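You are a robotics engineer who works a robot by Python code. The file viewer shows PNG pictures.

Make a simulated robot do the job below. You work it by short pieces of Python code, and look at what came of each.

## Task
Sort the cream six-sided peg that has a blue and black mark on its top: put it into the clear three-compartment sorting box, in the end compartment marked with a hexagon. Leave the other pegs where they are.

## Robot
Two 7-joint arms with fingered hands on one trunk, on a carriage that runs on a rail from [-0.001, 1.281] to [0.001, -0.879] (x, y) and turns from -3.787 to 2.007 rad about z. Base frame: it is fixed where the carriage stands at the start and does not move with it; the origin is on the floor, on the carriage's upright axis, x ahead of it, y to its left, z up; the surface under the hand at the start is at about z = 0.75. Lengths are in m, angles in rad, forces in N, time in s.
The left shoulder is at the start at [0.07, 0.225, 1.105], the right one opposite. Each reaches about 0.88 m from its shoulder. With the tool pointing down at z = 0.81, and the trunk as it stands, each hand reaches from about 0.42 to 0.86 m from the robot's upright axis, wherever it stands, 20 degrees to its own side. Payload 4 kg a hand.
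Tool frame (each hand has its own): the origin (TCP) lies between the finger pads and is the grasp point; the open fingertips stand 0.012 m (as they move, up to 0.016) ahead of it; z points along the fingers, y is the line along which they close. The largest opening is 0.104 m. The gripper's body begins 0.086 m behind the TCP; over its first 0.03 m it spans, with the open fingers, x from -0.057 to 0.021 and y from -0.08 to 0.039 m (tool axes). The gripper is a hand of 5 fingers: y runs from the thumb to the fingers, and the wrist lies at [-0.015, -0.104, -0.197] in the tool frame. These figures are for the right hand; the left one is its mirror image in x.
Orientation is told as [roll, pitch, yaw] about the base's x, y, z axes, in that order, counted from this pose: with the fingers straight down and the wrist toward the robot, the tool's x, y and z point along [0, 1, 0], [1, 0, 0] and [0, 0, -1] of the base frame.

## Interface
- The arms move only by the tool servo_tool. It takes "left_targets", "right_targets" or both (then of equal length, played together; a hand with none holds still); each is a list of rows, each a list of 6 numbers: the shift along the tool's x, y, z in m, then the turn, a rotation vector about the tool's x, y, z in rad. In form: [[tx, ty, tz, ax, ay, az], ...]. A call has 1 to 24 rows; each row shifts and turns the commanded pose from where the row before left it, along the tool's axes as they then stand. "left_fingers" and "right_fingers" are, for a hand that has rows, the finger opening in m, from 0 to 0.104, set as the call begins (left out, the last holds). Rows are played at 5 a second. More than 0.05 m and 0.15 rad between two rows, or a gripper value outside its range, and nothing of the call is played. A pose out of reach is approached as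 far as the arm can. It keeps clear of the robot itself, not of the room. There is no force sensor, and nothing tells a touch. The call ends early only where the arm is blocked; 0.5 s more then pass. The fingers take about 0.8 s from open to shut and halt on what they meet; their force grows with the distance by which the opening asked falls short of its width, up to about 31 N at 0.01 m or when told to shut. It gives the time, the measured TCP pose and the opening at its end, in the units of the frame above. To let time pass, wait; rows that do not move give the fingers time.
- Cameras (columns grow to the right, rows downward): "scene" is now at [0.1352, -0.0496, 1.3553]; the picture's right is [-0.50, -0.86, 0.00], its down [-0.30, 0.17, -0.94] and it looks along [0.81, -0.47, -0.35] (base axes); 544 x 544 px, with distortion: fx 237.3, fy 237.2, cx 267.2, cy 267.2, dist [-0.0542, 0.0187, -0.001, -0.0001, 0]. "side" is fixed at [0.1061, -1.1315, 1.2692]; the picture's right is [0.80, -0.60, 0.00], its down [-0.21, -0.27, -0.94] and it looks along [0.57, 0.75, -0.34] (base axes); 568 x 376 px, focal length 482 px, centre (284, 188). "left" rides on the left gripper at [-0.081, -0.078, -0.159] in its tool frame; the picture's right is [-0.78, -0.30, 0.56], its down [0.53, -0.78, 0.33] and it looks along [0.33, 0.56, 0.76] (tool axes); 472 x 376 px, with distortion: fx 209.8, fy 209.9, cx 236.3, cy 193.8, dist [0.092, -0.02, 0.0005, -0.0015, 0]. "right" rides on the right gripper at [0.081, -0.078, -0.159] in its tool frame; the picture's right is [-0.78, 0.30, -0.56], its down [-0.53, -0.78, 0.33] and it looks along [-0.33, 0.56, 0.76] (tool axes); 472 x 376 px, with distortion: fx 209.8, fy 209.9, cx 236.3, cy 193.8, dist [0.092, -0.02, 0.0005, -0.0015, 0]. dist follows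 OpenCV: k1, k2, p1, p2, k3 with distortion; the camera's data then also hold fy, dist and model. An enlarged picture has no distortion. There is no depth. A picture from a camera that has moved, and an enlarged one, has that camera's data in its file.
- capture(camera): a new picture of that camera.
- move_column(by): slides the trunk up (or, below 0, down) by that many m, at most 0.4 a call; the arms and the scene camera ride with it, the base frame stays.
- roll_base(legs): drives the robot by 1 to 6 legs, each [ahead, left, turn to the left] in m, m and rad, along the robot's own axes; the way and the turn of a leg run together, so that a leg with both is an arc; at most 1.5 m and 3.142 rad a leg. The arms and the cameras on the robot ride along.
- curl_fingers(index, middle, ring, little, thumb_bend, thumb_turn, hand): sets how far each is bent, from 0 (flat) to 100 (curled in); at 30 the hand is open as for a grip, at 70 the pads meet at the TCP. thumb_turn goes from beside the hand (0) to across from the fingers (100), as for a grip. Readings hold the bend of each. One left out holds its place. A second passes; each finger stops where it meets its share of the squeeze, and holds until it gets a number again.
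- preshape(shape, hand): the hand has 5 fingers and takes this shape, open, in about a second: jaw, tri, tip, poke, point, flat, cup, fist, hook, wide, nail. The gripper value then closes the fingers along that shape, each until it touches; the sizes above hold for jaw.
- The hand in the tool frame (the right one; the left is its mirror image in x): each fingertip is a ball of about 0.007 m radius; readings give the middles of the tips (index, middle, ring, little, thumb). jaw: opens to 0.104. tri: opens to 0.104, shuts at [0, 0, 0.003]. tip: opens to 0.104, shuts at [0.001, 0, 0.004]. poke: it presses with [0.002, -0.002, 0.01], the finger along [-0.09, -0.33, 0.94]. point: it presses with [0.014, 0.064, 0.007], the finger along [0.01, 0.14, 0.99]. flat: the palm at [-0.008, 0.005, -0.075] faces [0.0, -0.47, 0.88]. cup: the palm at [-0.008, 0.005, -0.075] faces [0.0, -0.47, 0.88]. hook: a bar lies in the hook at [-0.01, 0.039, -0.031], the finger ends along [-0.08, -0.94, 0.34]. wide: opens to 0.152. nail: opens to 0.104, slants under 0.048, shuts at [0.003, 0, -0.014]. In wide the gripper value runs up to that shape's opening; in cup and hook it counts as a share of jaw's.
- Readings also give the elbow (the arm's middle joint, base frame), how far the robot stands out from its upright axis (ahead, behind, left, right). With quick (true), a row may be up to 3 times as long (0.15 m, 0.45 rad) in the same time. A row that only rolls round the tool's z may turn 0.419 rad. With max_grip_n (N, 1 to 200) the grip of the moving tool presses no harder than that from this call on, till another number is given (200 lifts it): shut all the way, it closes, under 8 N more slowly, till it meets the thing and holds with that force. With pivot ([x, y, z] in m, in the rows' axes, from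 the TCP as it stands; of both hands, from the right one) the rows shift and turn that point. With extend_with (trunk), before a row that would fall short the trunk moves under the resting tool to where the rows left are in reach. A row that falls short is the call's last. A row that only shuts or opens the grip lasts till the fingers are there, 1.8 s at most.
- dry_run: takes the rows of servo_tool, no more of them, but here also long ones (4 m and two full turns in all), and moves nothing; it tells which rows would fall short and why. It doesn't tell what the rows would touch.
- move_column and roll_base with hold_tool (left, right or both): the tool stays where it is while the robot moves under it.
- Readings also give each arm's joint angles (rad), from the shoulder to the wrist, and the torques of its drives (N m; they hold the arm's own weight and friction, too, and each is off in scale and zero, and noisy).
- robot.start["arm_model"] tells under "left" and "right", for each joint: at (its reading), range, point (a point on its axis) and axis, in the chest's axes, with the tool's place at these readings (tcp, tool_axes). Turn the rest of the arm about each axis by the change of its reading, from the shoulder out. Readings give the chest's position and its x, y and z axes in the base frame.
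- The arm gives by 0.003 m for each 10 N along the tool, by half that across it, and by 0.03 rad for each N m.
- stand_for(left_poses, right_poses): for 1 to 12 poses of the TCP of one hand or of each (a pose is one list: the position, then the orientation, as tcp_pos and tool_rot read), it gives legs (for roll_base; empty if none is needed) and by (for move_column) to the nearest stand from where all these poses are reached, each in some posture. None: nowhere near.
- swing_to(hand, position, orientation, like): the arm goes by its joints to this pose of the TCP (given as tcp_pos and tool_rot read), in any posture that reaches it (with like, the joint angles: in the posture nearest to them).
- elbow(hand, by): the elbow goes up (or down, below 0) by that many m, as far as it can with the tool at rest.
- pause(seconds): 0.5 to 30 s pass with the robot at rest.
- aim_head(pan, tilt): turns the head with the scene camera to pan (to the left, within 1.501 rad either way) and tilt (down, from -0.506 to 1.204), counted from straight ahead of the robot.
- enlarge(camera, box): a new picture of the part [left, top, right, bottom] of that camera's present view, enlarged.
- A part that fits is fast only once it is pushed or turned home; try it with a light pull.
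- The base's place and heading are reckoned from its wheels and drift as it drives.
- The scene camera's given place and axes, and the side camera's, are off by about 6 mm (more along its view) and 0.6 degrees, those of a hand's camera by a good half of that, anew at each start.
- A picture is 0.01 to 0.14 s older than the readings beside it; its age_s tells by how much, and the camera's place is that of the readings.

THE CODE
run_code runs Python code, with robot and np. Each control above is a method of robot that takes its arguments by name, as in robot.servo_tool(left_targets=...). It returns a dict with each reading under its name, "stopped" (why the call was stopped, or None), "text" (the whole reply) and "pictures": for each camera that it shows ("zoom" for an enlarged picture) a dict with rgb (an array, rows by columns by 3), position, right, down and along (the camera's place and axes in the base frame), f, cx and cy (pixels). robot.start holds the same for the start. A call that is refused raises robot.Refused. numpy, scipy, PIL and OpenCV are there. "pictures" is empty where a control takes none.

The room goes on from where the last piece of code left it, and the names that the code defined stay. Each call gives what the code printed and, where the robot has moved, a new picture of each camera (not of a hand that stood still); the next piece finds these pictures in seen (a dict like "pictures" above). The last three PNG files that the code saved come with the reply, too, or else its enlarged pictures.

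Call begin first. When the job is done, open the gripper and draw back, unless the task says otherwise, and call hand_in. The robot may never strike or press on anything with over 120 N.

Request:
begin()

```text
The code runs in /workdir/runs/start0.
t: 0.0
left_tcp_pos: [0.5976, -0.0413, 1.1981]
left_tool_rot: [0.0, 0.0, 0.001]
left_grip_width: 0.1034
left_shape: jaw
left_bend: [30.0, 30.0, 30.0, 30.0, 30.0, 97.0]
left_fingertips: [[-0.0069, 0.0578, 0.0029], [0.012, 0.0595, 0.0045], [0.0282, 0.0597, 0.0006], [0.0431, 0.057, -0.019], [-0.0001, -0.0586, 0.0017]]
left_joint angles: [1.733, -0.072, -0.782, 1.178, 0.724, -2.011, 0.845]
left_joint torques: [16.73, 0.31, 5.93, 4.35, -0.52, 0.5, 0.21]
left_elbow: [0.3993, 0.189, 1.1733]
right_tcp_pos: [0.3232, -0.4656, 1.0201]
right_tool_rot: [0.0, 0.0, -0.001]
right_grip_width: 0.1038
right_shape: jaw
right_bend: [30.0, 30.0, 30.0, 30.0, 30.0, 97.0]
right_fingertips: [[0.0055, 0.0586, 0.0032], [-0.0111, 0.0592, 0.0041], [-0.0278, 0.0591, 0.0001], [-0.0429, 0.0572, -0.0191], [0.0004, -0.059, 0.0021]]
right_joint angles: [-0.33, 1.07, 1.187, 2.267, 1.454, -1.861, 0.232]
right_joint torques: [3.3, 12.2, 4.61, 0.29, -0.15, 0.57, -0.04]
right_elbow: [0.0301, -0.5347, 0.9627]
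trunk travel left (down, up): [-0.6, 0.34]
robot x, y, heading: [-0.0032, 0.0023, -0.002]
stands out: [0.673, 0.228, 1.501, 1.099]
chest position: [-0.0004, -0.0, 1.104]
chest axes: [[1.0, 0.0, 0.0], [0.0, 1.0, 0.0], [0.0, 0.0, 1.0]]
head pan, tilt: [-0.527, 0.353]
at 0 s; pictures: scene, right, left, side
```

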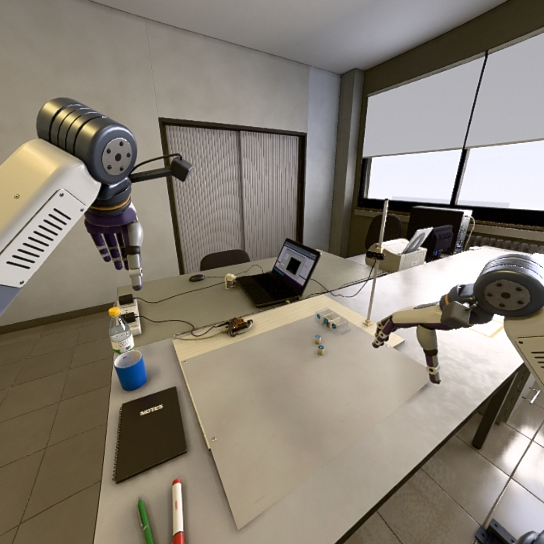

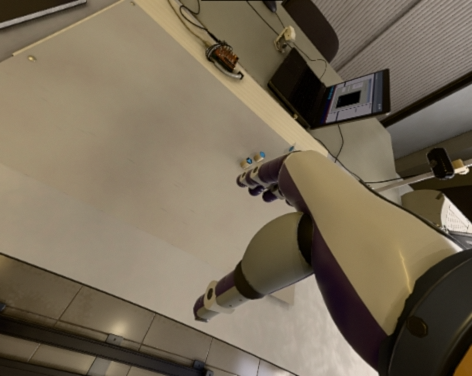

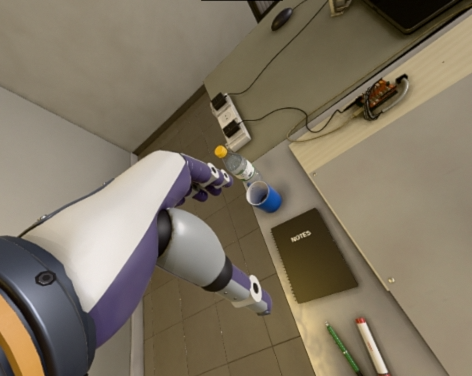

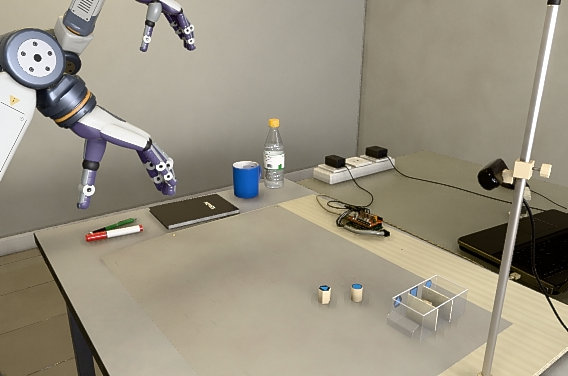

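```python
from PIL import Image
import cv2
print(robot.start.keys())
for k,v in robot.start['pictures'].items():
    print(k,{a:b for a,b in v.items() if a!='rgb'})
print(robot.start['arm_model'])
r1=robot.enlarge(camera='side',box=[300,255,490,365])
r2=robot.enlarge(camera='scene',box=[290,290,380,370])
r3=robot.enlarge(camera='side',box=[305,270,375,320])
for r in (r1,r2,r3):
    print({a:b for a,b in r['pictures']['zoom'].items() if a!='rgb'}, r['pictures']['zoom']['rgb'].shape)
```

```text
dict_keys(['stopped', 'text', 't', 'left_tcp_pos', 'left_tool_rot', 'left_grip_width', 'left_shape', 'left_bend', 'left_fingertips', 'left_joint angles', 'left_joint torques', 'left_elbow', 'right_tcp_pos', 'right_tool_rot', 'right_grip_width', 'right_shape', 'right_bend', 'right_fingertips', 'right_joint angles', 'right_joint torques', 'right_elbow', 'trunk travel left (down, up)', 'robot x, y, heading', 'stands out', 'chest position', 'chest axes', 'head pan, tilt', 'pictures', 'arm_model'])
scene {'position': array([ 0.1352, -0.0496,  1.3553]), 'right': array([-0.503 , -0.8643,  0.    ]), 'down': array([-0.2991,  0.1741, -0.9382]), 'along': array([ 0.8109, -0.472 , -0.346 ]), 'f': 237.3, 'cx': 267.2, 'cy': 267.2, 'fy': 237.2, 'dist': array([-0.0542,  0.0187, -0.001 , -0.0001,  0.    ]), 'model': 'radial', 'age_s': 0.096}
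right {'position': array([ 0.244 , -0.3832,  1.1776]), 'right': array([ 0.2965, -0.7753,  0.5577]), 'down': array([-0.7765, -0.5356, -0.3319]), 'along': array([ 0.556 , -0.3347, -0.7609]), 'f': 209.8, 'cx': 236.3, 'cy': 193.8, 'fy': 209.9, 'dist': array([ 0.092 , -0.02  ,  0.0005, -0.0015,  0.    ]), 'model': 'radial', 'age_s': 0.081}
left {'position': array([ 0.5197, -0.1227,  1.3572]), 'right': array([-0.2963, -0.7767, -0.5558]), 'down': array([-0.7772,  0.5343, -0.3325]), 'along': array([ 0.5553,  0.3334, -0.7619]), 'f': 209.8, 'cx': 236.3, 'cy': 193.8, 'fy': 209.9, 'dist': array([ 0.092 , -0.02  ,  0.0005, -0.0015,  0.    ]), 'model': 'radial', 'age_s': 0.077}
side {'position': array([ 0.1061, -1.1315,  1.2692]), 'right': array([ 0.7968, -0.6042,  0.    ]), 'down': array([-0.2063, -0.2721, -0.9399]), 'along': array([ 0.5679,  0.7489, -0.3415]), 'f': 481.6, 'cx': 284.0, 'cy': 188.0, 'age_s': 0.097}
{'left': {'at': [1.73294, -0.07226, -0.78103, 1.17757, 0.72344, -2.0101, 0.84387], 'range': [[-1.15192, 2.96706], [-0.40143, 2.56563], [-2.56563, 2.56563], [0.03491, 2.51327], [-2.86234, 2.86234], [-2.00713, 2.00713], [-3.00197, 3.00197]], 'point': [[0.07, 0.155, 0.0], [0.07, 0.225, 0.0], [0.1704, 0.2176, 0.0164], [0.4013, 0.1864, 0.0686], [0.4438, 0.1212, 0.1381], [0.4928, -0.026, 0.2907], [0.5259, -0.026, 0.2468]], 'axis': [[0.0, -1.0, 0.0], [-0.1614, 0.0, 0.9869], [-0.9843, 0.0723, -0.161], [0.063, -0.7083, -0.7031], [-0.225, 0.6763, -0.7014], [-0.5964, -0.6648, -0.4497], [-0.6017, -0.0005, 0.7987]], 'slides': [False, False, False, False, False, False, False], 'tcp': [0.5972, -0.0409, 0.0935], 'tool_axes': [[-0.0007, 1.0, 0.0001], [1.0, 0.0007, -0.0002], [-0.0002, 0.0001, -1.0]]}, 'right': {'at': [-0.32899, 1.06971, 1.18752, 2.26683, 1.45299, -1.8607, 0.23213], 'range':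 [[-1.15192, 2.96706], [-0.40143, 2.56563], [-2.56563, 2.56563], [0.03491, 2.51327], [-2.86234, 2.86234], [-2.00713, 2.00713], [-3.00197, 3.00197]], 'point': [[0.07, -0.155, 0.0], [0.07, -0.225, 0.0], [0.0541, -0.3145, -0.0464], [0.0295, -0.5321, -0.1416], [0.0937, -0.5287, -0.0594], [0.2183, -0.4807, 0.1124], [0.2514, -0.4807, 0.0685]], 'axis': [[0.0, -1.0, 0.0], [-0.9464, 0.0, 0.3231], [-0.1552, -0.877, -0.4547], [-0.7718, -0.1796, 0.61], [0.5727, 0.2204, 0.7895], [0.1837, -0.9732, 0.1384], [0.6018, 0.0, -0.7986]], 'slides': [False, False, False, False, False, False, False], 'tcp': [0.3228, -0.4657, -0.0849], 'tool_axes': [[0.0, 1.0, 0.0], [1.0, 0.0, 0.0], [0.0, 0.0, -1.0]]}}
{'position': array([ 0.1061, -1.1315,  1.2692]), 'right': array([ 0.7968, -0.6042,  0.    ]), 'down': array([-0.2063, -0.2721, -0.9399]), 'along': array([ 0.5679,  0.7489, -0.3415]), 'f': 1439.8, 'cx': -47.8, 'cy': -176.7, 'age_s': 0.097} (376, 568, 3)
{'position': array([ 0.1352, -0.0496,  1.3553]), 'right': array([-0.503 , -0.8643,  0.    ]), 'down': array([-0.2991,  0.1741, -0.9382]), 'along': array([ 0.8109, -0.472 , -0.346 ]), 'f': 1397.6, 'cx': -134.7, 'cy': -105.1, 'age_s': 0.096} (544, 544, 3)
{'position': array([ 0.1061, -1.1315,  1.2692]), 'right': array([ 0.7968, -0.6042,  0.    ]), 'down': array([-0.2063, -0.2721, -0.9399]), 'along': array([ 0.5679,  0.7489, -0.3415]), 'f': 3621.7, 'cx': -137.1, 'cy': -616.6, 'age_s': 0.097} (376, 568, 3)
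at 0 s; pictures: 002_zoom.png, 003_zoom.png, 004_zoom.png
```

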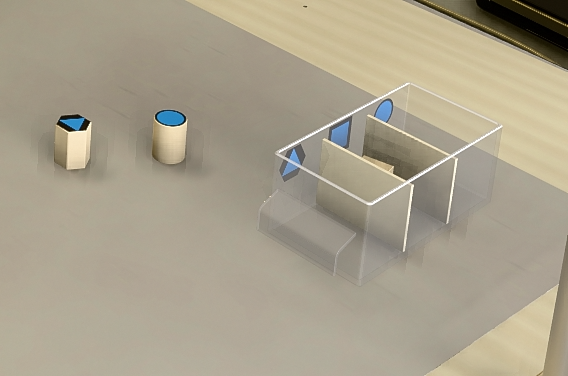

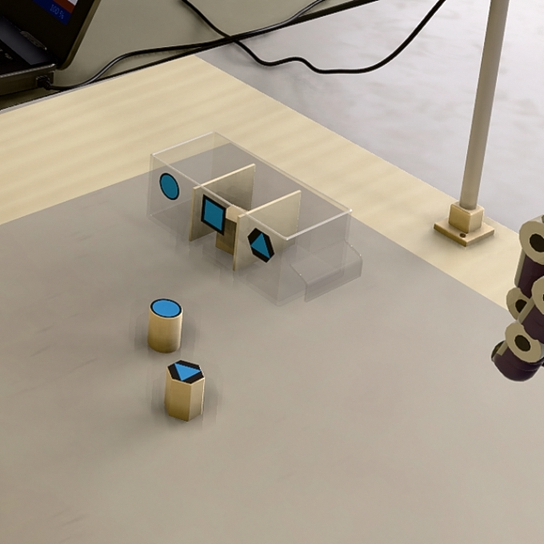

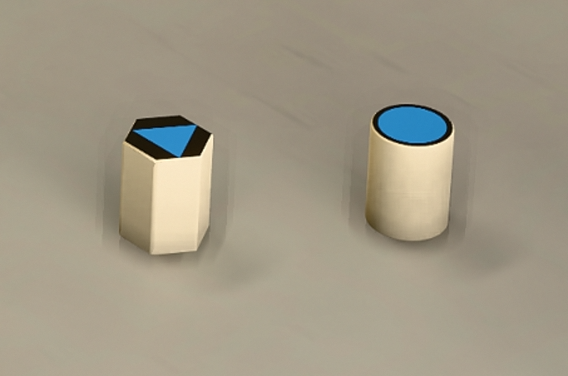

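```python
Z={}
Z['s1']=r1['pictures']['zoom'];Z['c1']=r2['pictures']['zoom'];Z['s2']=r3['pictures']['zoom']
r4=robot.enlarge(camera='side',box=[378,268,474,348]);Z['s3']=r4['pictures']['zoom']
r5=robot.enlarge(camera='scene',box=[308,302,358,346]);Z['c2']=r5['pictures']['zoom']
def ray(p,u,v):
    f=p['f'];fy=p.get('fy',f)
    if 'dist' in p and p['dist'] is not None:
        K=np.array([[f,0,p['cx']],[0,fy,p['cy']],[0,0,1.]])
        x,y=cv2.undistortPointsIter(np.array([[[u,v]]],float),K,np.array(p['dist'],float),None,None,(3,100,1e-9))[0,0]
    else:
        x=(u-p['cx'])/f;y=(v-p['cy'])/fy
    d=np.array(p['along'])+x*np.array(p['right'])+y*np.array(p['down'])
    return np.array(p['position']),d/np.linalg.norm(d)
def tri(*obs):
    A=np.zeros((3,3));b=np.zeros(3);R=[]
    for p,u,v in obs:
        o,d=ray(p,u,v);M=np.eye(3)-np.outer(d,d);A+=M;b+=M@o;R.append((o,M))
    X=np.linalg.solve(A,b)
    return X.round(4),[round(float(np.linalg.norm(M@(X-o))),4) for o,M in R]
def onz(p,u,v,z):
    o,d=ray(p,u,v);return (o+d*(z-o[2])/d[2]).round(4)
def proj(p,X):
    X=np.array(X,float)-p['position']
    x=X@p['right']/(X@p['along']);y=X@p['down']/(X@p['along'])
    if 'dist' in p and p['dist'] is not None:
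        k1,k2,p1,p2,k3=p['dist'];r=x*x+y*y;s=1+k1*r+k2*r*r
        x,y=x*s+2*p1*x*y+p2*(r+2*x*x),y*s+p1*(r+2*y*y)+2*p2*x*y
    return np.array([p['cx']+p['f']*x,p['cy']+p.get('fy',p['f'])*y])
print('hex top',tri((Z['s2'],168,137),(Z['c1'],185,371)))
print('round top',tri((Z['s2'],412,124),(Z['c1'],166,308)))
print('box hex-left top',tri((Z['s1'],277,153),(Z['c1'],287,239)))
print('box hex-right top',tri((Z['s1'],370,204),(Z['c1'],351,211)))
print('box circ-left top',tri((Z['s1'],408,84),(Z['c1'],152,154)))
print('box circ-right top',tri((Z['s1'],502,126),(Z['c1'],215,133)))
```

```text
hex top (array([ 0.633 , -0.5626,  0.7942]), [0.0022, 0.0022])
round top (array([ 0.6853, -0.5941,  0.7939]), [0.0022, 0.0022])
box hex-left top (array([ 0.6743, -0.6865,  0.8207]), [0.0024, 0.0024])
box hex-right top (array([ 0.676 , -0.7488,  0.8208]), [0.0025, 0.0025])
box circ-left top (array([ 0.8014, -0.6817,  0.8193]), [0.0039, 0.0039])
box circ-right top (array([ 0.8032, -0.7448,  0.819 ]), [0.0027, 0.0027])
at 0 s; pictures: 005_zoom.png, 006_zoom.png
```

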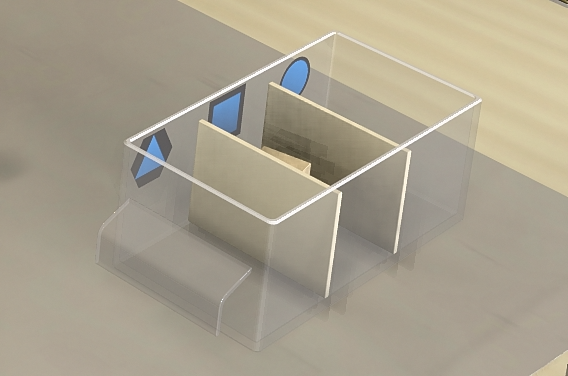

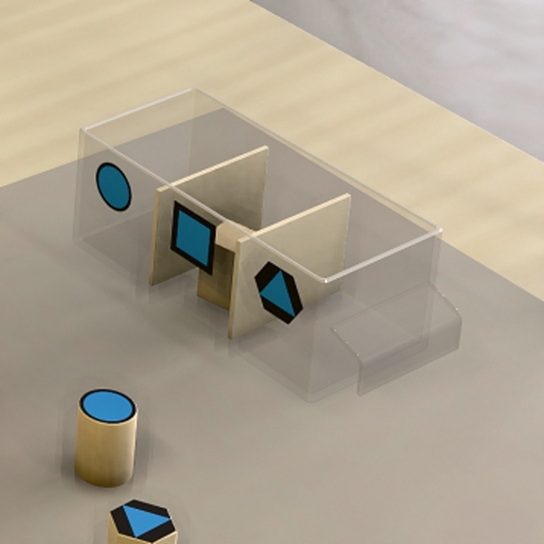

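```python
S=robot.start['pictures']
print('pole base',tri((S['side'],487,376),(Z['c1'],468,205)))
print('pole top',tri((S['side'],553,0),(S['scene'],386,205)))
print('pole cam',tri((S['side'],492,175),(S['scene'],374,254)))
print('pole clamp',tri((S['side'],523,170),(S['scene'],379,257)))
print('box bottom corner hex-left',onz(Z['c2'],311,401,0.762), 'hex-right',onz(Z['s3'],258,350,0.762))
for nm,u,v in [('a',124,142),('b',137,116),('c',180,116),('d',213,133),('e',200,156),('f',157,159)]:
    print(nm,onz(Z['s2'],u,v,0.7942))
top=onz(Z['s2'],157,159,0.7942)
for z in (0.755,0.76,0.762,0.765): print(z,proj(Z['s2'],[top[0],top[1],z]))
def show(r,h='left'):
    for k in ('t','stopped',h+'_tcp_pos',h+'_tool_rot',h+'_grip_width',h+'_bend',h+'_fingertips',h+'_joint angles',h+'_joint torques',h+'_elbow','robot x, y, heading','chest position'):
        print(k,':',r.get(k))
r=robot.preshape(shape='tip',hand='left');show(r)
r=robot.servo_tool(left_targets=[[0]*6]*5,left_fingers=0.022);show(r)
r=robot.aim_head(pan=0.0,tilt=0.3)
r=robot.enlarge(camera='scene',box=[170,180,370,380])
```

```text
pole base (array([ 0.6685, -0.8678,  0.79  ]), [0.0036, 0.0036])
pole top (array([ 0.6736, -0.8624,  1.2779]), [0.0045, 0.0045])
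pole cam (array([ 0.6673, -0.8309,  1.085 ]), [0.0087, 0.0087])
pole clamp (array([ 0.6701, -0.8629,  1.0837]), [0.0072, 0.0072])
box bottom corner hex-left [ 0.6837 -0.6957  0.762 ] hex-right [ 0.68   -0.7446  0.762 ]
a [ 0.6197 -0.5595  0.7942]
b [ 0.6301 -0.5524  0.7942]
c [ 0.6386 -0.5588  0.7942]
d [ 0.6398 -0.5695  0.7942]
e [ 0.6302 -0.5753  0.7942]
f [ 0.621  -0.5701  0.7942]
0.755 [152.63177027 297.81318625]
0.76 [153.18967816 280.37979102]
0.762 [153.4134434  273.38761936]
0.765 [153.74973882 262.87912671]
t : 0.9
stopped : None
left_tcp_pos : [0.5975, -0.0413, 1.1982]
left_tool_rot : [0.0, 0.0, 0.003]
left_grip_width : 0.1032
left_bend : [31.0, 90.0, 93.0, 92.0, 30.0, 97.0]
left_fingertips : [[-0.0009, 0.0576, 0.003], [0.0087, -0.0036, -0.0419], [0.0253, -0.0058, -0.0516], [0.0367, -0.0089, -0.0558], [-0.0001, -0.0586, 0.0017]]
left_joint angles : [1.733, -0.073, -0.782, 1.178, 0.723, -2.011, 0.845]
left_joint torques : [17.51, 0.12, 5.48, 4.45, -0.49, 0.51, -0.01]
left_elbow : [0.3993, 0.189, 1.1733]
robot x, y, heading : [-0.0032, 0.0023, -0.002]
chest position : [-0.0004, -0.0, 1.104]
t : 3.5
stopped : None
left_tcp_pos : [0.5976, -0.0413, 1.1981]
left_tool_rot : [0.0, 0.0, 0.001]
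left_grip_width : 0.0208
left_bend : [61.0, 93.0, 95.0, 96.0, 62.0, 100.0]
left_fingertips : [[0.0005, 0.0184, 0.004], [0.0089, -0.0045, -0.0476], [0.0247, -0.007, -0.0545], [0.0349, -0.0081, -0.0621], [0.0003, -0.0185, 0.0035]]
left_joint angles : [1.733, -0.072, -0.782, 1.178, 0.723, -2.011, 0.845]
left_joint torques : [17.39, 0.64, 5.12, 4.38, -0.41, 0.39, 0.04]
left_elbow : [0.3993, 0.189, 1.1733]
robot x, y, heading : [-0.0032, 0.0023, -0.002]
chest position : [-0.0004, -0.0, 1.104]
at 5 s; pictures: scene, left, side, 010_zoom.png
```

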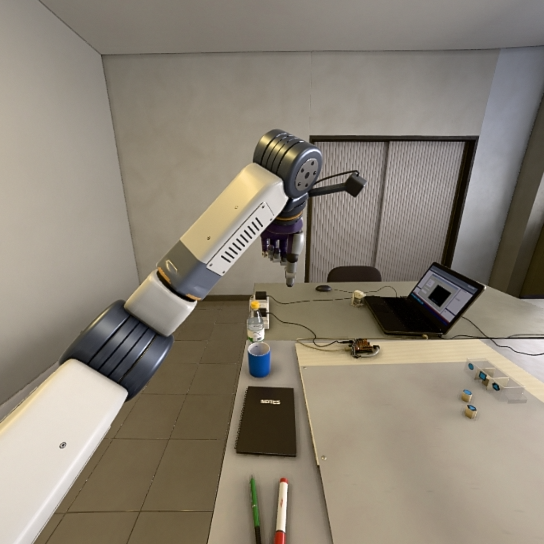

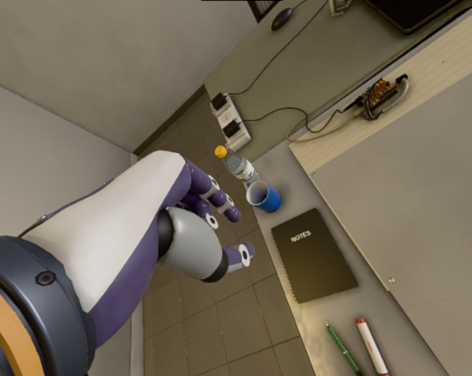

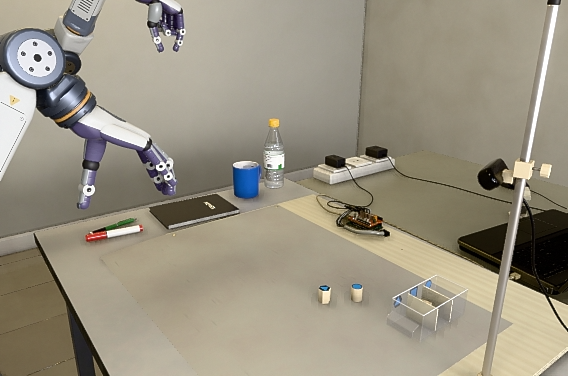

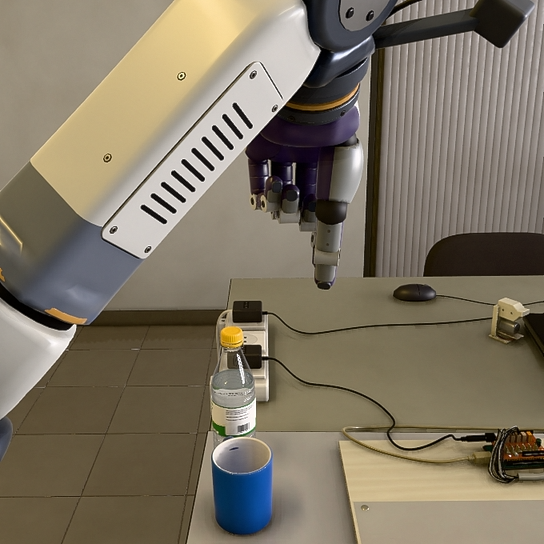

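```python
r=robot.aim_head(pan=-1.5,tilt=0.6)
r=robot.capture(camera='scene');Image.fromarray(r['pictures']['scene']['rgb']).resize((900,900)).save('look_right.png')
print(robot.stand_for(left_poses=[[0.632,-0.563,0.785,0,0,-1.05],[0.632,-0.563,0.90,0,0,-1.05],[0.695,-0.717,0.90,0,0,-1.55],[0.695,-0.717,0.79,0,0,-1.55]])['text'])
r=robot.aim_head(pan=1.5,tilt=0.6)
r=robot.capture(camera='scene');Image.fromarray(r['pictures']['scene']['rgb']).resize((900,900)).save('look_left.png')
r=robot.aim_head(pan=-0.5,tilt=0.9)
```

```text
legs: [[0.0004, -0.4503, 0.0], [0.0, 0.0, -1.047]]
by: 0.0
at 12 s; pictures: scene, side, look_right.png, look_left.png
```

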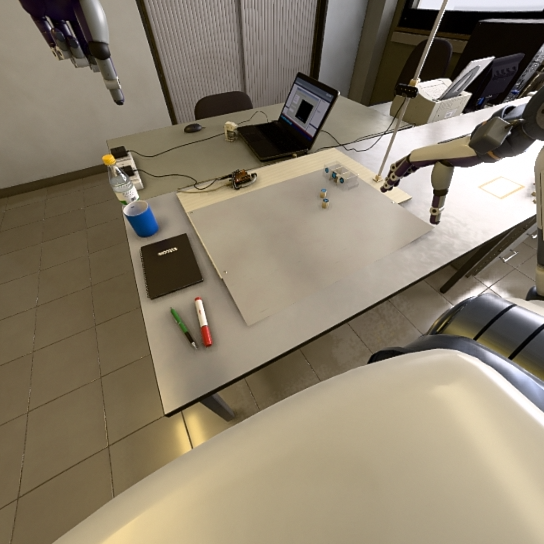

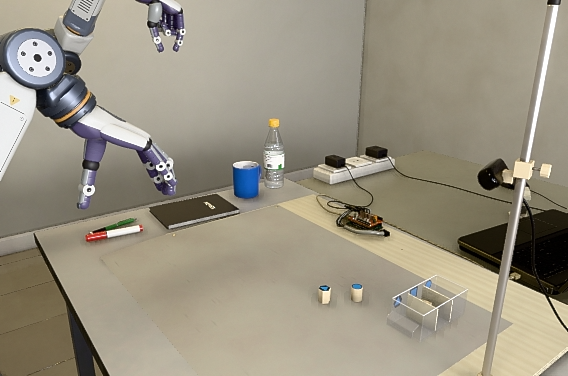

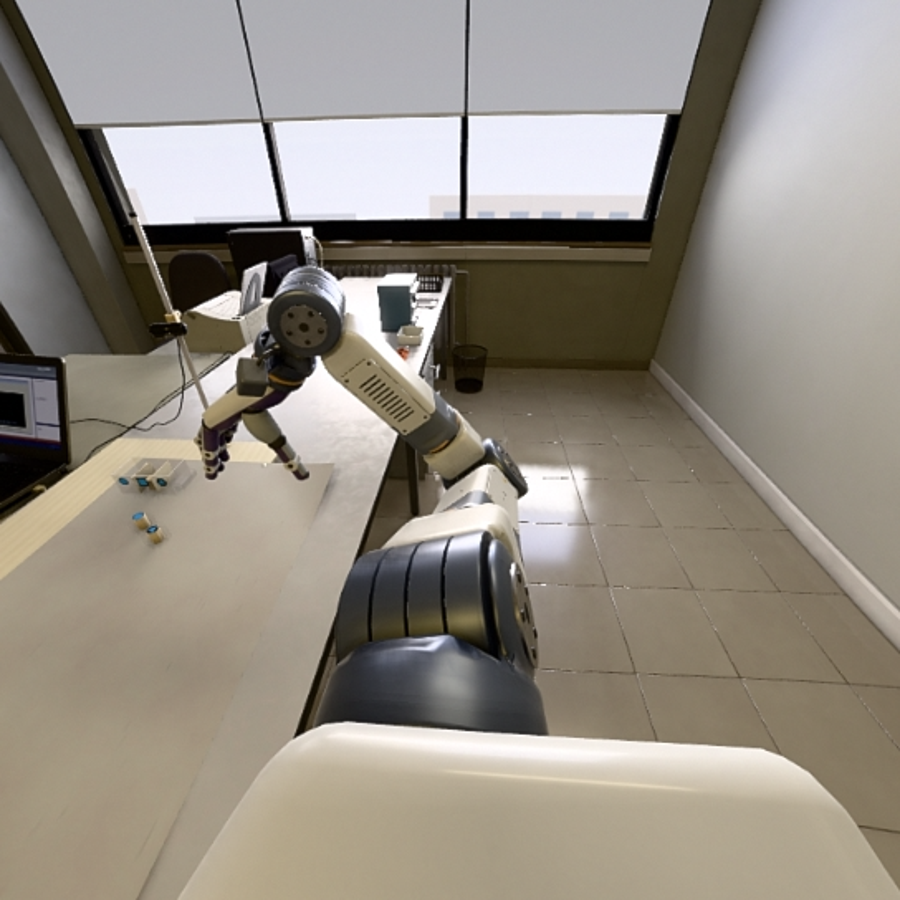

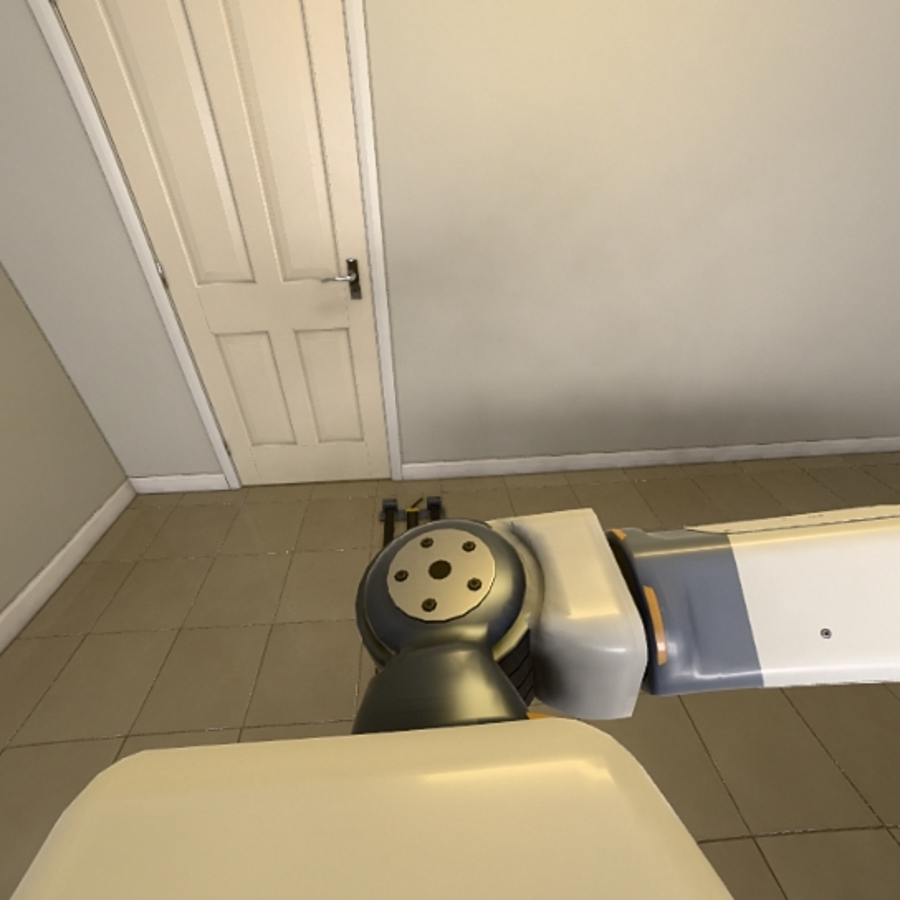

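```python
from scipy.spatial.transform import Rotation as Rot
R0=np.array([[0,1,0],[1,0,0],[0,0,-1.]]).T
def Rof(rpy): return Rot.from_euler('xyz',rpy).as_matrix()@R0
last=r
def rows_to(p0,rpy0,p1,rpy1,step=0.03,astep=0.1,n=None):
    p0=np.array(p0,float);p1=np.array(p1,float);Ra=Rof(rpy0);Rb=Rof(rpy1)
    rv=Rot.from_matrix(Ra.T@Rb).as_rotvec()
    if n is None: n=max(1,int(np.ceil(np.linalg.norm(p1-p0)/step)),int(np.ceil(np.linalg.norm(rv)/astep)))
    rows=[];R=Ra
    for i in range(n):
        rows.append([float(x) for x in list(R.T@(p1-p0)/n)+list(rv/n)]);R=R@Rot.from_rotvec(rv/n).as_matrix()
    return rows
def go(p1,rpy1,step=0.03,astep=0.1,dry=False,**kw):
    global last
    rows=rows_to(last['left_tcp_pos'],last['left_tool_rot'],p1,rpy1,step,astep)
    if dry:
        return robot.dry_run(left_targets=rows)
    while rows:
        last=robot.servo_tool(left_targets=rows[:24],**kw);rows=rows[24:]
        if last['stopped']: print('STOPPED',last['stopped']);break
    return last
print(last.get('left_tcp_pos'))
print(go([0.40,0.45,1.02],[0,0,0],dry=True)['text'])
```

```text
[0.5976, -0.0413, 1.1982]
every row is in reach
left fingertips at the last pose, as now bent (base frame): [[0.417, 0.451, 1.016], [0.395, 0.46, 1.067], [0.392, 0.476, 1.075], [0.391, 0.487, 1.082], [0.38, 0.451, 1.017]]
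at 12 s; pictures: scene, side
```

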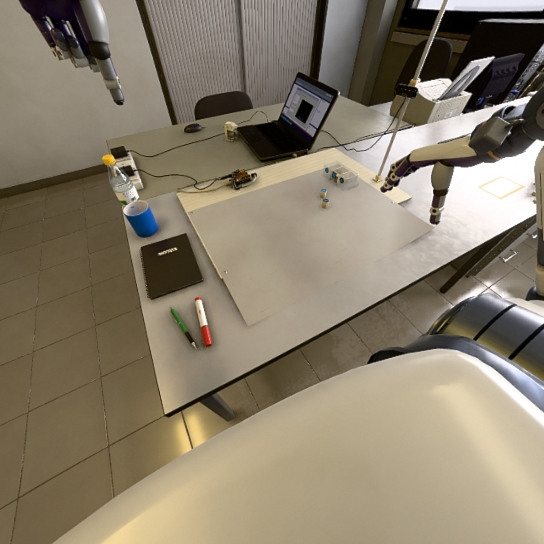

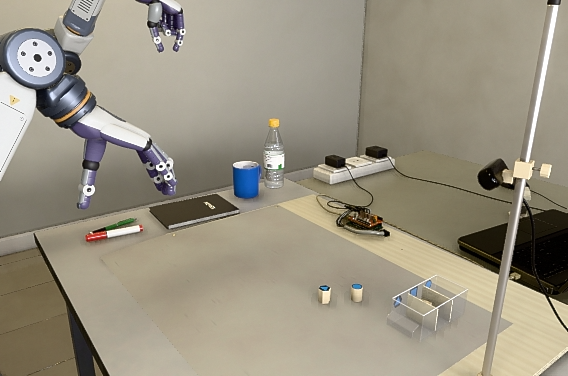

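```python
print('bottle',tri((S['side'],274,122),(S['scene'],114,312)))
go([0.40,0.45,1.03],[0,0,0],step=0.035);show(last)
if not last['stopped']:
    last=robot.roll_base(legs=[[0.0,-0.45,0.0],[0,0,-1.047]]);show(last)
    last=robot.aim_head(pan=0.6,tilt=0.7)
```

```text
bottle (array([0.9638, 0.0511, 0.9534]), [0.001, 0.001])
t : 15.9
stopped : None
left_tcp_pos : [0.4015, 0.4489, 1.0313]
left_tool_rot : [0.0, 0.0, 0.001]
left_grip_width : 0.0208
left_bend : [61.0, 93.0, 95.0, 96.0, 62.0, 100.0]
left_fingertips : [[0.0005, 0.0184, 0.004], [0.0089, -0.0045, -0.0476], [0.0247, -0.007, -0.0545], [0.0349, -0.0081, -0.0621], [0.0003, -0.0185, 0.0035]]
left_joint angles : [1.555, 1.791, -1.129, 2.143, 1.573, -1.325, 0.384]
left_joint torques : [3.57, -0.82, 7.48, 1.24, -0.4, 0.54, 0.17]
left_elbow : [0.016, 0.5633, 1.1132]
robot x, y, heading : [-0.0032, 0.0023, -0.002]
chest position : [0.0011, -0.0004, 1.1045]
t : 21.5
stopped : None
left_tcp_pos : [0.5872, -0.5747, 1.0313]
left_tool_rot : [0.0, -0.001, -1.046]
left_grip_width : 0.0208
left_bend : [61.0, 93.0, 95.0, 96.0, 62.0, 100.0]
left_fingertips : [[0.0005, 0.0184, 0.004], [0.0089, -0.0045, -0.0476], [0.0247, -0.007, -0.0545], [0.0349, -0.0081, -0.0621], [0.0003, -0.0185, 0.0035]]
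left_joint angles : [1.555, 1.791, -1.129, 2.145, 1.573, -1.325, 0.386]
left_joint torques : [3.79, 0.38, 7.44, 1.39, -0.23, 0.63, 0.11]
left_elbow : [0.4919, -0.1827, 1.1103]
robot x, y, heading : [0.001, -0.4547, -1.048]
chest position : [0.0014, -0.4515, 1.1036]
at 23 s; pictures: scene, right, left, side
```

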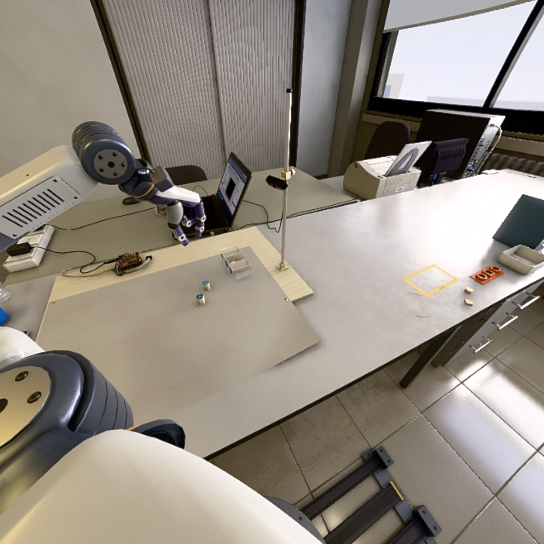

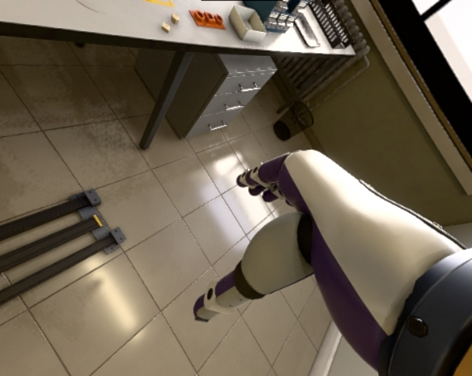

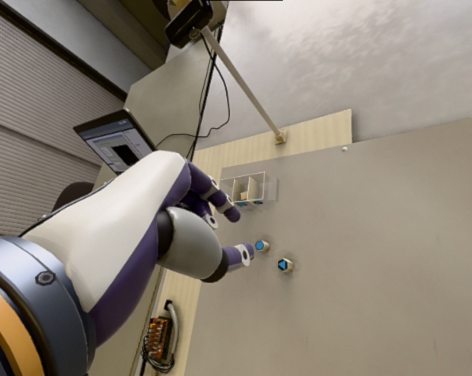

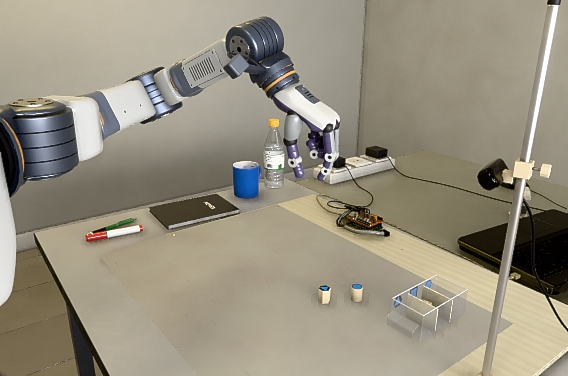

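```python
def zoom_at(cam,X,half,name=None):
    p=robot.capture(camera=cam)['pictures'][cam]
    u,v=proj(p,X);H,W=p['rgb'].shape[:2]
    hw=half;hh=half*H/W
    b=[int(max(0,u-hw)),int(max(0,v-hh)),int(min(W,u+hw)),int(min(H,v+hh))]
    z=robot.enlarge(camera=cam,box=b)['pictures']['zoom']
    if name: Z[name]=z
    return z
robot.enlarge(camera='scene',box=[440,235,544,339])
go([0.69,-0.715,0.88],[0,0,-1.55]);show(last)
zoom_at('left',[0.72,-0.715,0.80],60,'L1')
zoom_at('side',[0.70,-0.715,0.87],110,'s4');
```

```text
t : 25.2
stopped : None
left_tcp_pos : [0.6915, -0.7135, 0.8801]
left_tool_rot : [0.0, 0.005, -1.548]
left_grip_width : 0.0208
left_bend : [61.0, 93.0, 95.0, 96.0, 62.0, 100.0]
left_fingertips : [[0.0005, 0.0184, 0.004], [0.0089, -0.0045, -0.0476], [0.0247, -0.007, -0.0545], [0.0349, -0.0081, -0.0621], [0.0003, -0.0185, 0.0035]]
left_joint angles : [1.299, 1.325, -1.309, 1.457, 1.777, -0.972, -0.466]
left_joint torques : [11.34, 2.7, 8.66, 3.44, 0.16, 0.59, 0.06]
left_elbow : [0.5605, -0.3233, 1.0837]
robot x, y, heading : [0.001, -0.4548, -1.048]
chest position : [0.0013, -0.4517, 1.1036]
at 25 s; pictures: scene, left, side, 025_zoom.png, 028_zoom.png, 030_zoom.png
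```

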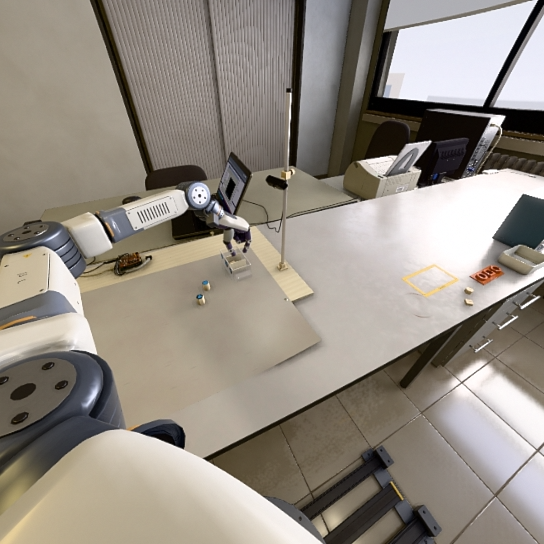

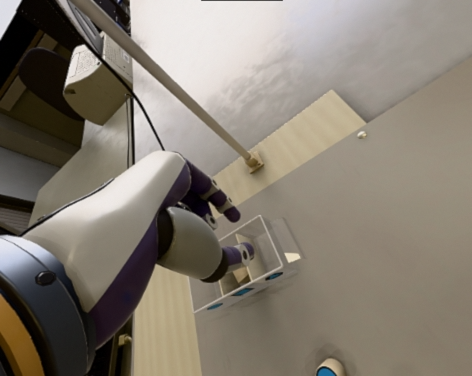

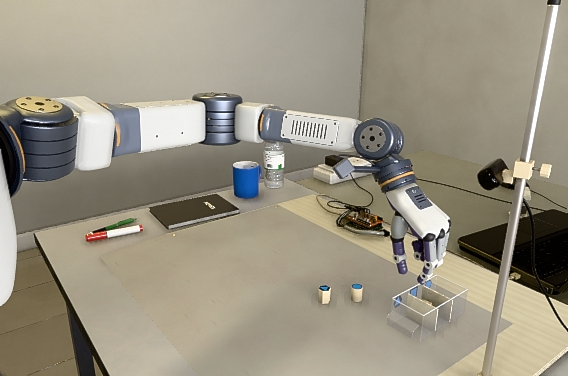

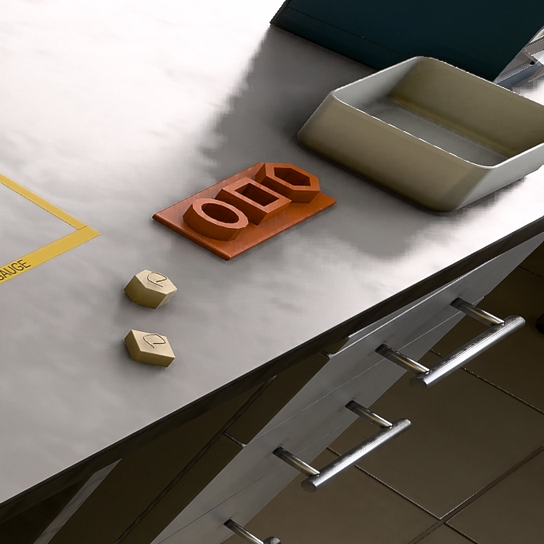

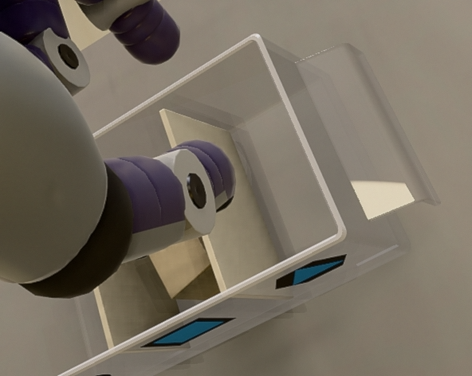

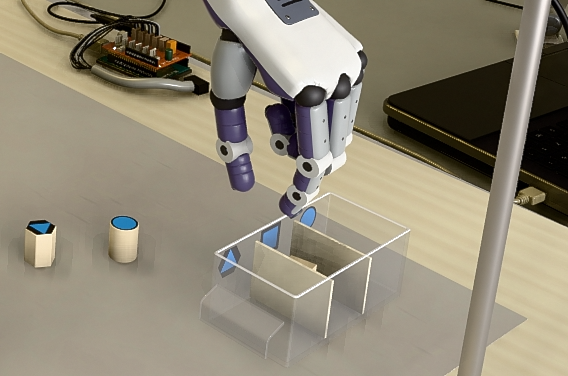

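```python
def tips(r=None):
    r=r or last
    R=Rof(r['left_tool_rot']);return np.array(r['left_tcp_pos'])+np.array(r['left_fingertips'])@R.T
def mark(z,pts,name,scale=2,lines=None):
    im=cv2.resize(np.ascontiguousarray(z['rgb']),None,fx=scale,fy=scale,interpolation=cv2.INTER_CUBIC)
    for X in pts:
        u,v=(proj(z,X)+0.5)*scale-0.5
        cv2.drawMarker(im,(int(round(u)),int(round(v))),(0,255,0),cv2.MARKER_CROSS,10,1)
    for A,B in (lines or []):
        a=(proj(z,A)+0.5)*scale-0.5;b=(proj(z,B)+0.5)*scale-0.5
        cv2.line(im,tuple(int(round(x)) for x in a),tuple(int(round(x)) for x in b),(255,0,0),1)
    Image.fromarray(im).save(name)
T=tips();print(T.round(4))
z=zoom_at('scene',[0.69,-0.715,0.865],42,'c3');mark(z,T[[0,4]],'a.png')
z=zoom_at('side',[0.69,-0.715,0.85],75,'s5');mark(z,T[[0,4]],'b.png')
mark(Z['L1'],T[[0,4]],'c.png')
poseL1=dict(last)
```

```text
[[ 0.6924 -0.7319  0.876 ]
 [ 0.7003 -0.709   0.9277]
 [ 0.716  -0.7062  0.9346]
 [ 0.7262 -0.7049  0.9422]
 [ 0.6914 -0.695   0.8767]]
at 25 s; pictures: a.png, b.png, c.png
```

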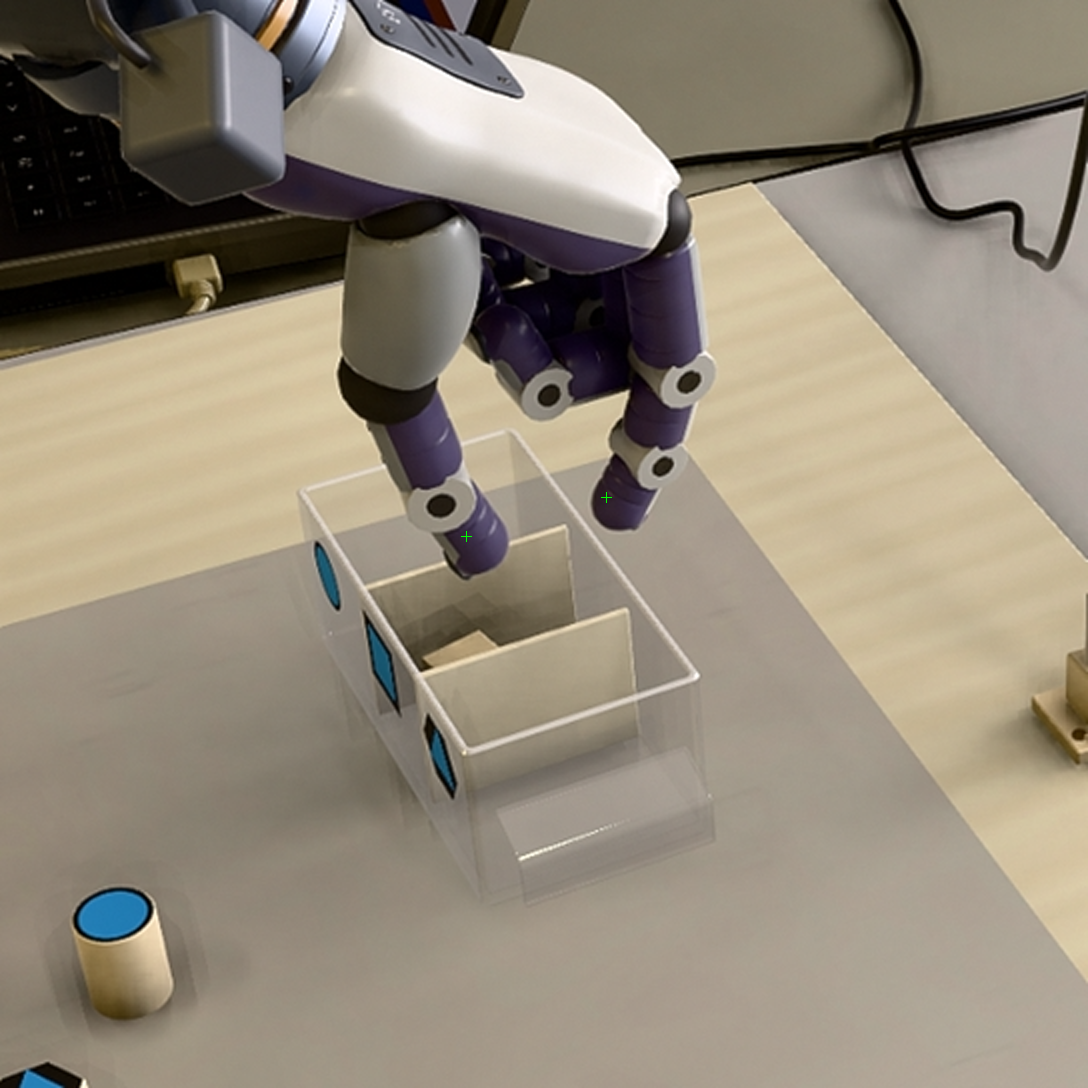

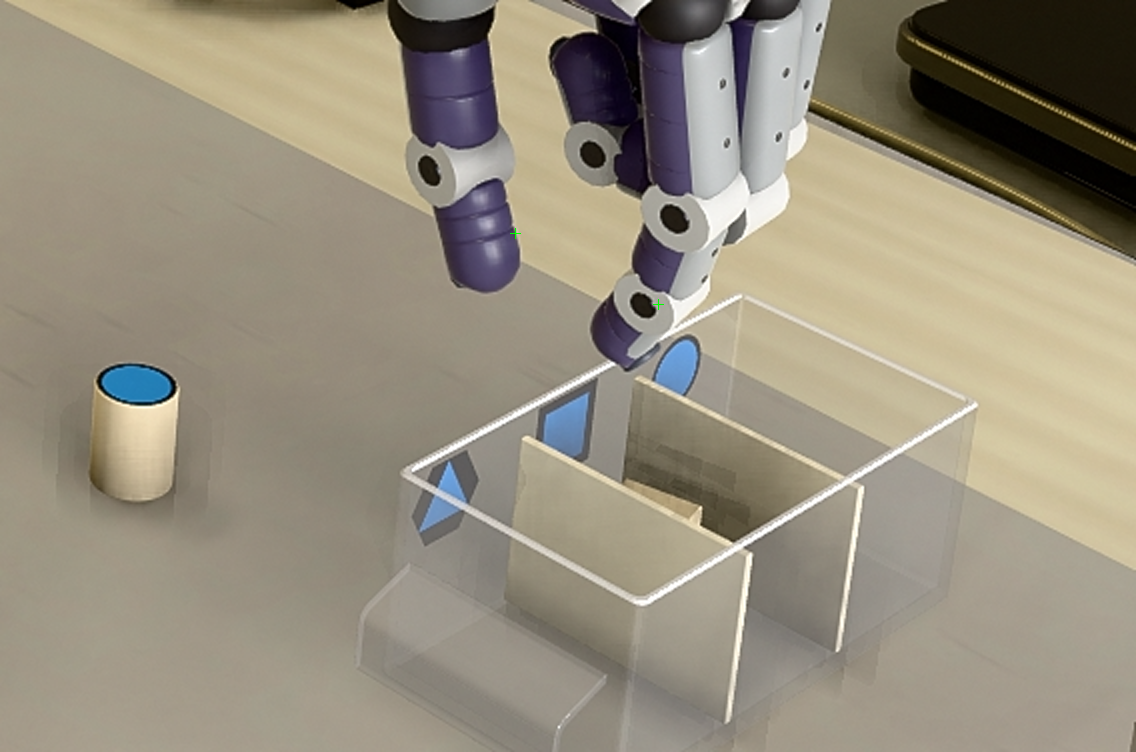

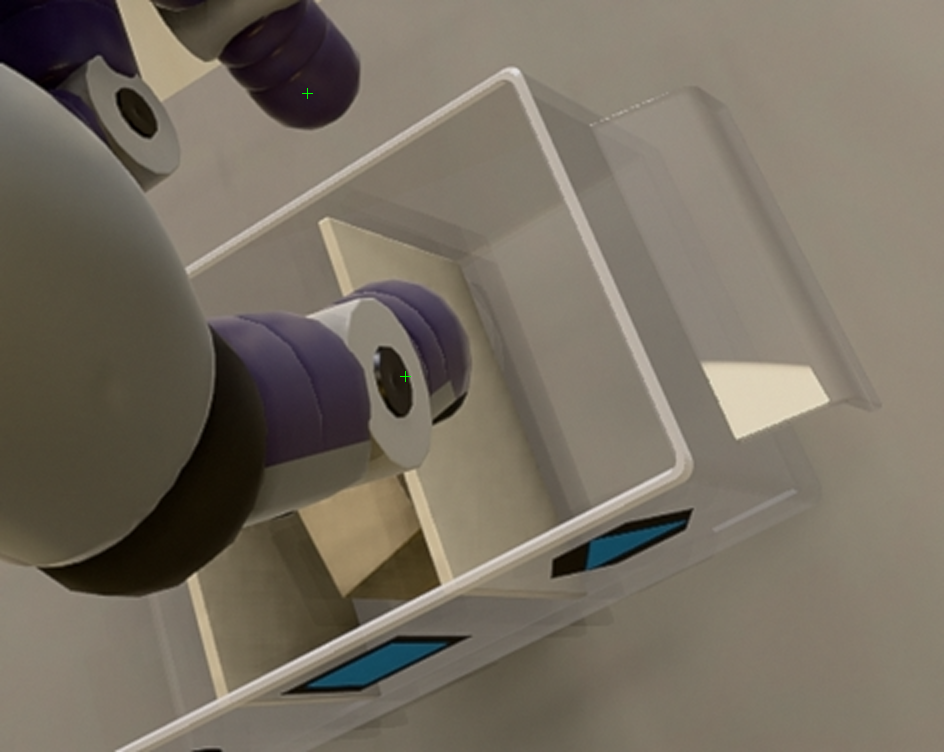

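```python
def h(u,v,s=2): return ((u+0.5)/s-0.5,(v+0.5)/s-0.5)
def offs(z,obs):
    D=[]
    for X,uv in obs:
        o,d=ray(z,*uv);M=np.eye(3)-np.outer(d,d);D.append(M@(X-o))
    print(np.round(D,4));return np.mean(D,0)
OFF={}
OFF['scene']=offs(Z['c3'],[(T[0],h(619,504)),(T[4],h(480,545))])
OFF['side']=offs(Z['s5'],[(T[0],h(622,338)),(T[4],h(485,258))])
oL=offs(Z['L1'],[(T[0],h(310,78)),(T[4],h(408,350))])
def cor(z,o):
    z=dict(z);z['position']=np.array(z['position'])+o;return z
c3=cor(Z['c3'],OFF['scene']);s5=cor(Z['s5'],OFF['side']);L1=cor(Z['L1'],oL)
A=tri((c3,*h(466,752)),(s5,*h(404,472)),(L1,*h(688,472)));print('near +y',A)
B=tri((c3,*h(698,677)),(s5,*h(641,604)),(L1,*h(513,69)));print('near -y',B)
C=tri((c3,*h(299,491)),(s5,*h(742,296)));print('far +y',C)
D=tri((c3,*h(512,431)),(s5,*h(977,404)));print('far -y',D)
print('div -y',tri((c3,*h(628,609)),(s5,*h(749,553)),(L1,*h(324,219))))
print('div +y',tri((c3,*h(418,674)),(s5,*h(526,438))))
print('div -y bottom',tri((s5,*h(728,722)),(L1,*h(462,262))))
print('round top',tri((c3,*h(114,914)),(s5,*h(137,384))))
R=Rof(last['left_tool_rot']);P=np.array(last['left_tcp_pos'])
for nm,a,b in [('DIP',(661,467),(644,305)),('PIP',(688,381),(674,217)),('IP',(440,505),(429,171)),('midDIP',(548,396),(592,154))]:
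    X,e=tri((c3,*h(*a)),(s5,*h(*b)));print(nm,(R.T@(X-P)).round(4),e)
z=zoom_at('scene',[0.645,-0.575,0.785],20,'c4')
z=zoom_at('side',[0.645,-0.575,0.785],40,'s6')
```

```text
[[0.0021 0.0026 0.0015]
 [0.0024 0.0027 0.0021]]
[[ 0.007  -0.0029  0.0072]
 [ 0.0059 -0.0029  0.0055]]
[[ 0.0011  0.0014 -0.0002]
 [ 0.0014  0.0023 -0.0001]]
near +y (array([ 0.6862, -0.6836,  0.8193]), [0.001, 0.0007, 0.001])
near -y (array([ 0.6876, -0.7473,  0.8194]), [0.0009, 0.0005, 0.0008])
far +y (array([ 0.8149, -0.6791,  0.8174]), [0.0002, 0.0002])
far -y (array([ 0.8159, -0.7432,  0.8181]), [0.0002, 0.0002])
div -y (array([ 0.7297, -0.7443,  0.8133]), [0.0007, 0.0004, 0.0006])
div +y (array([ 0.7273, -0.6844,  0.8132]), [0.0002, 0.0002])
div -y bottom (array([ 0.7296, -0.7442,  0.7693]), [0.0001, 0.0001])
round top (array([ 0.6954, -0.5913,  0.793 ]), [0.0011, 0.0011])
DIP [-0.0069  0.0271 -0.0095] [0.0001, 0.0001]
PIP [-0.0105  0.034  -0.0345] [0.0001, 0.0001]
IP [-0.007  -0.0295 -0.0166] [0.0001, 0.0001]
midDIP [ 0.0039  0.0034 -0.031 ] [0.0001, 0.0001]
at 25 s; pictures: 037_zoom.png, 039_zoom.png
```

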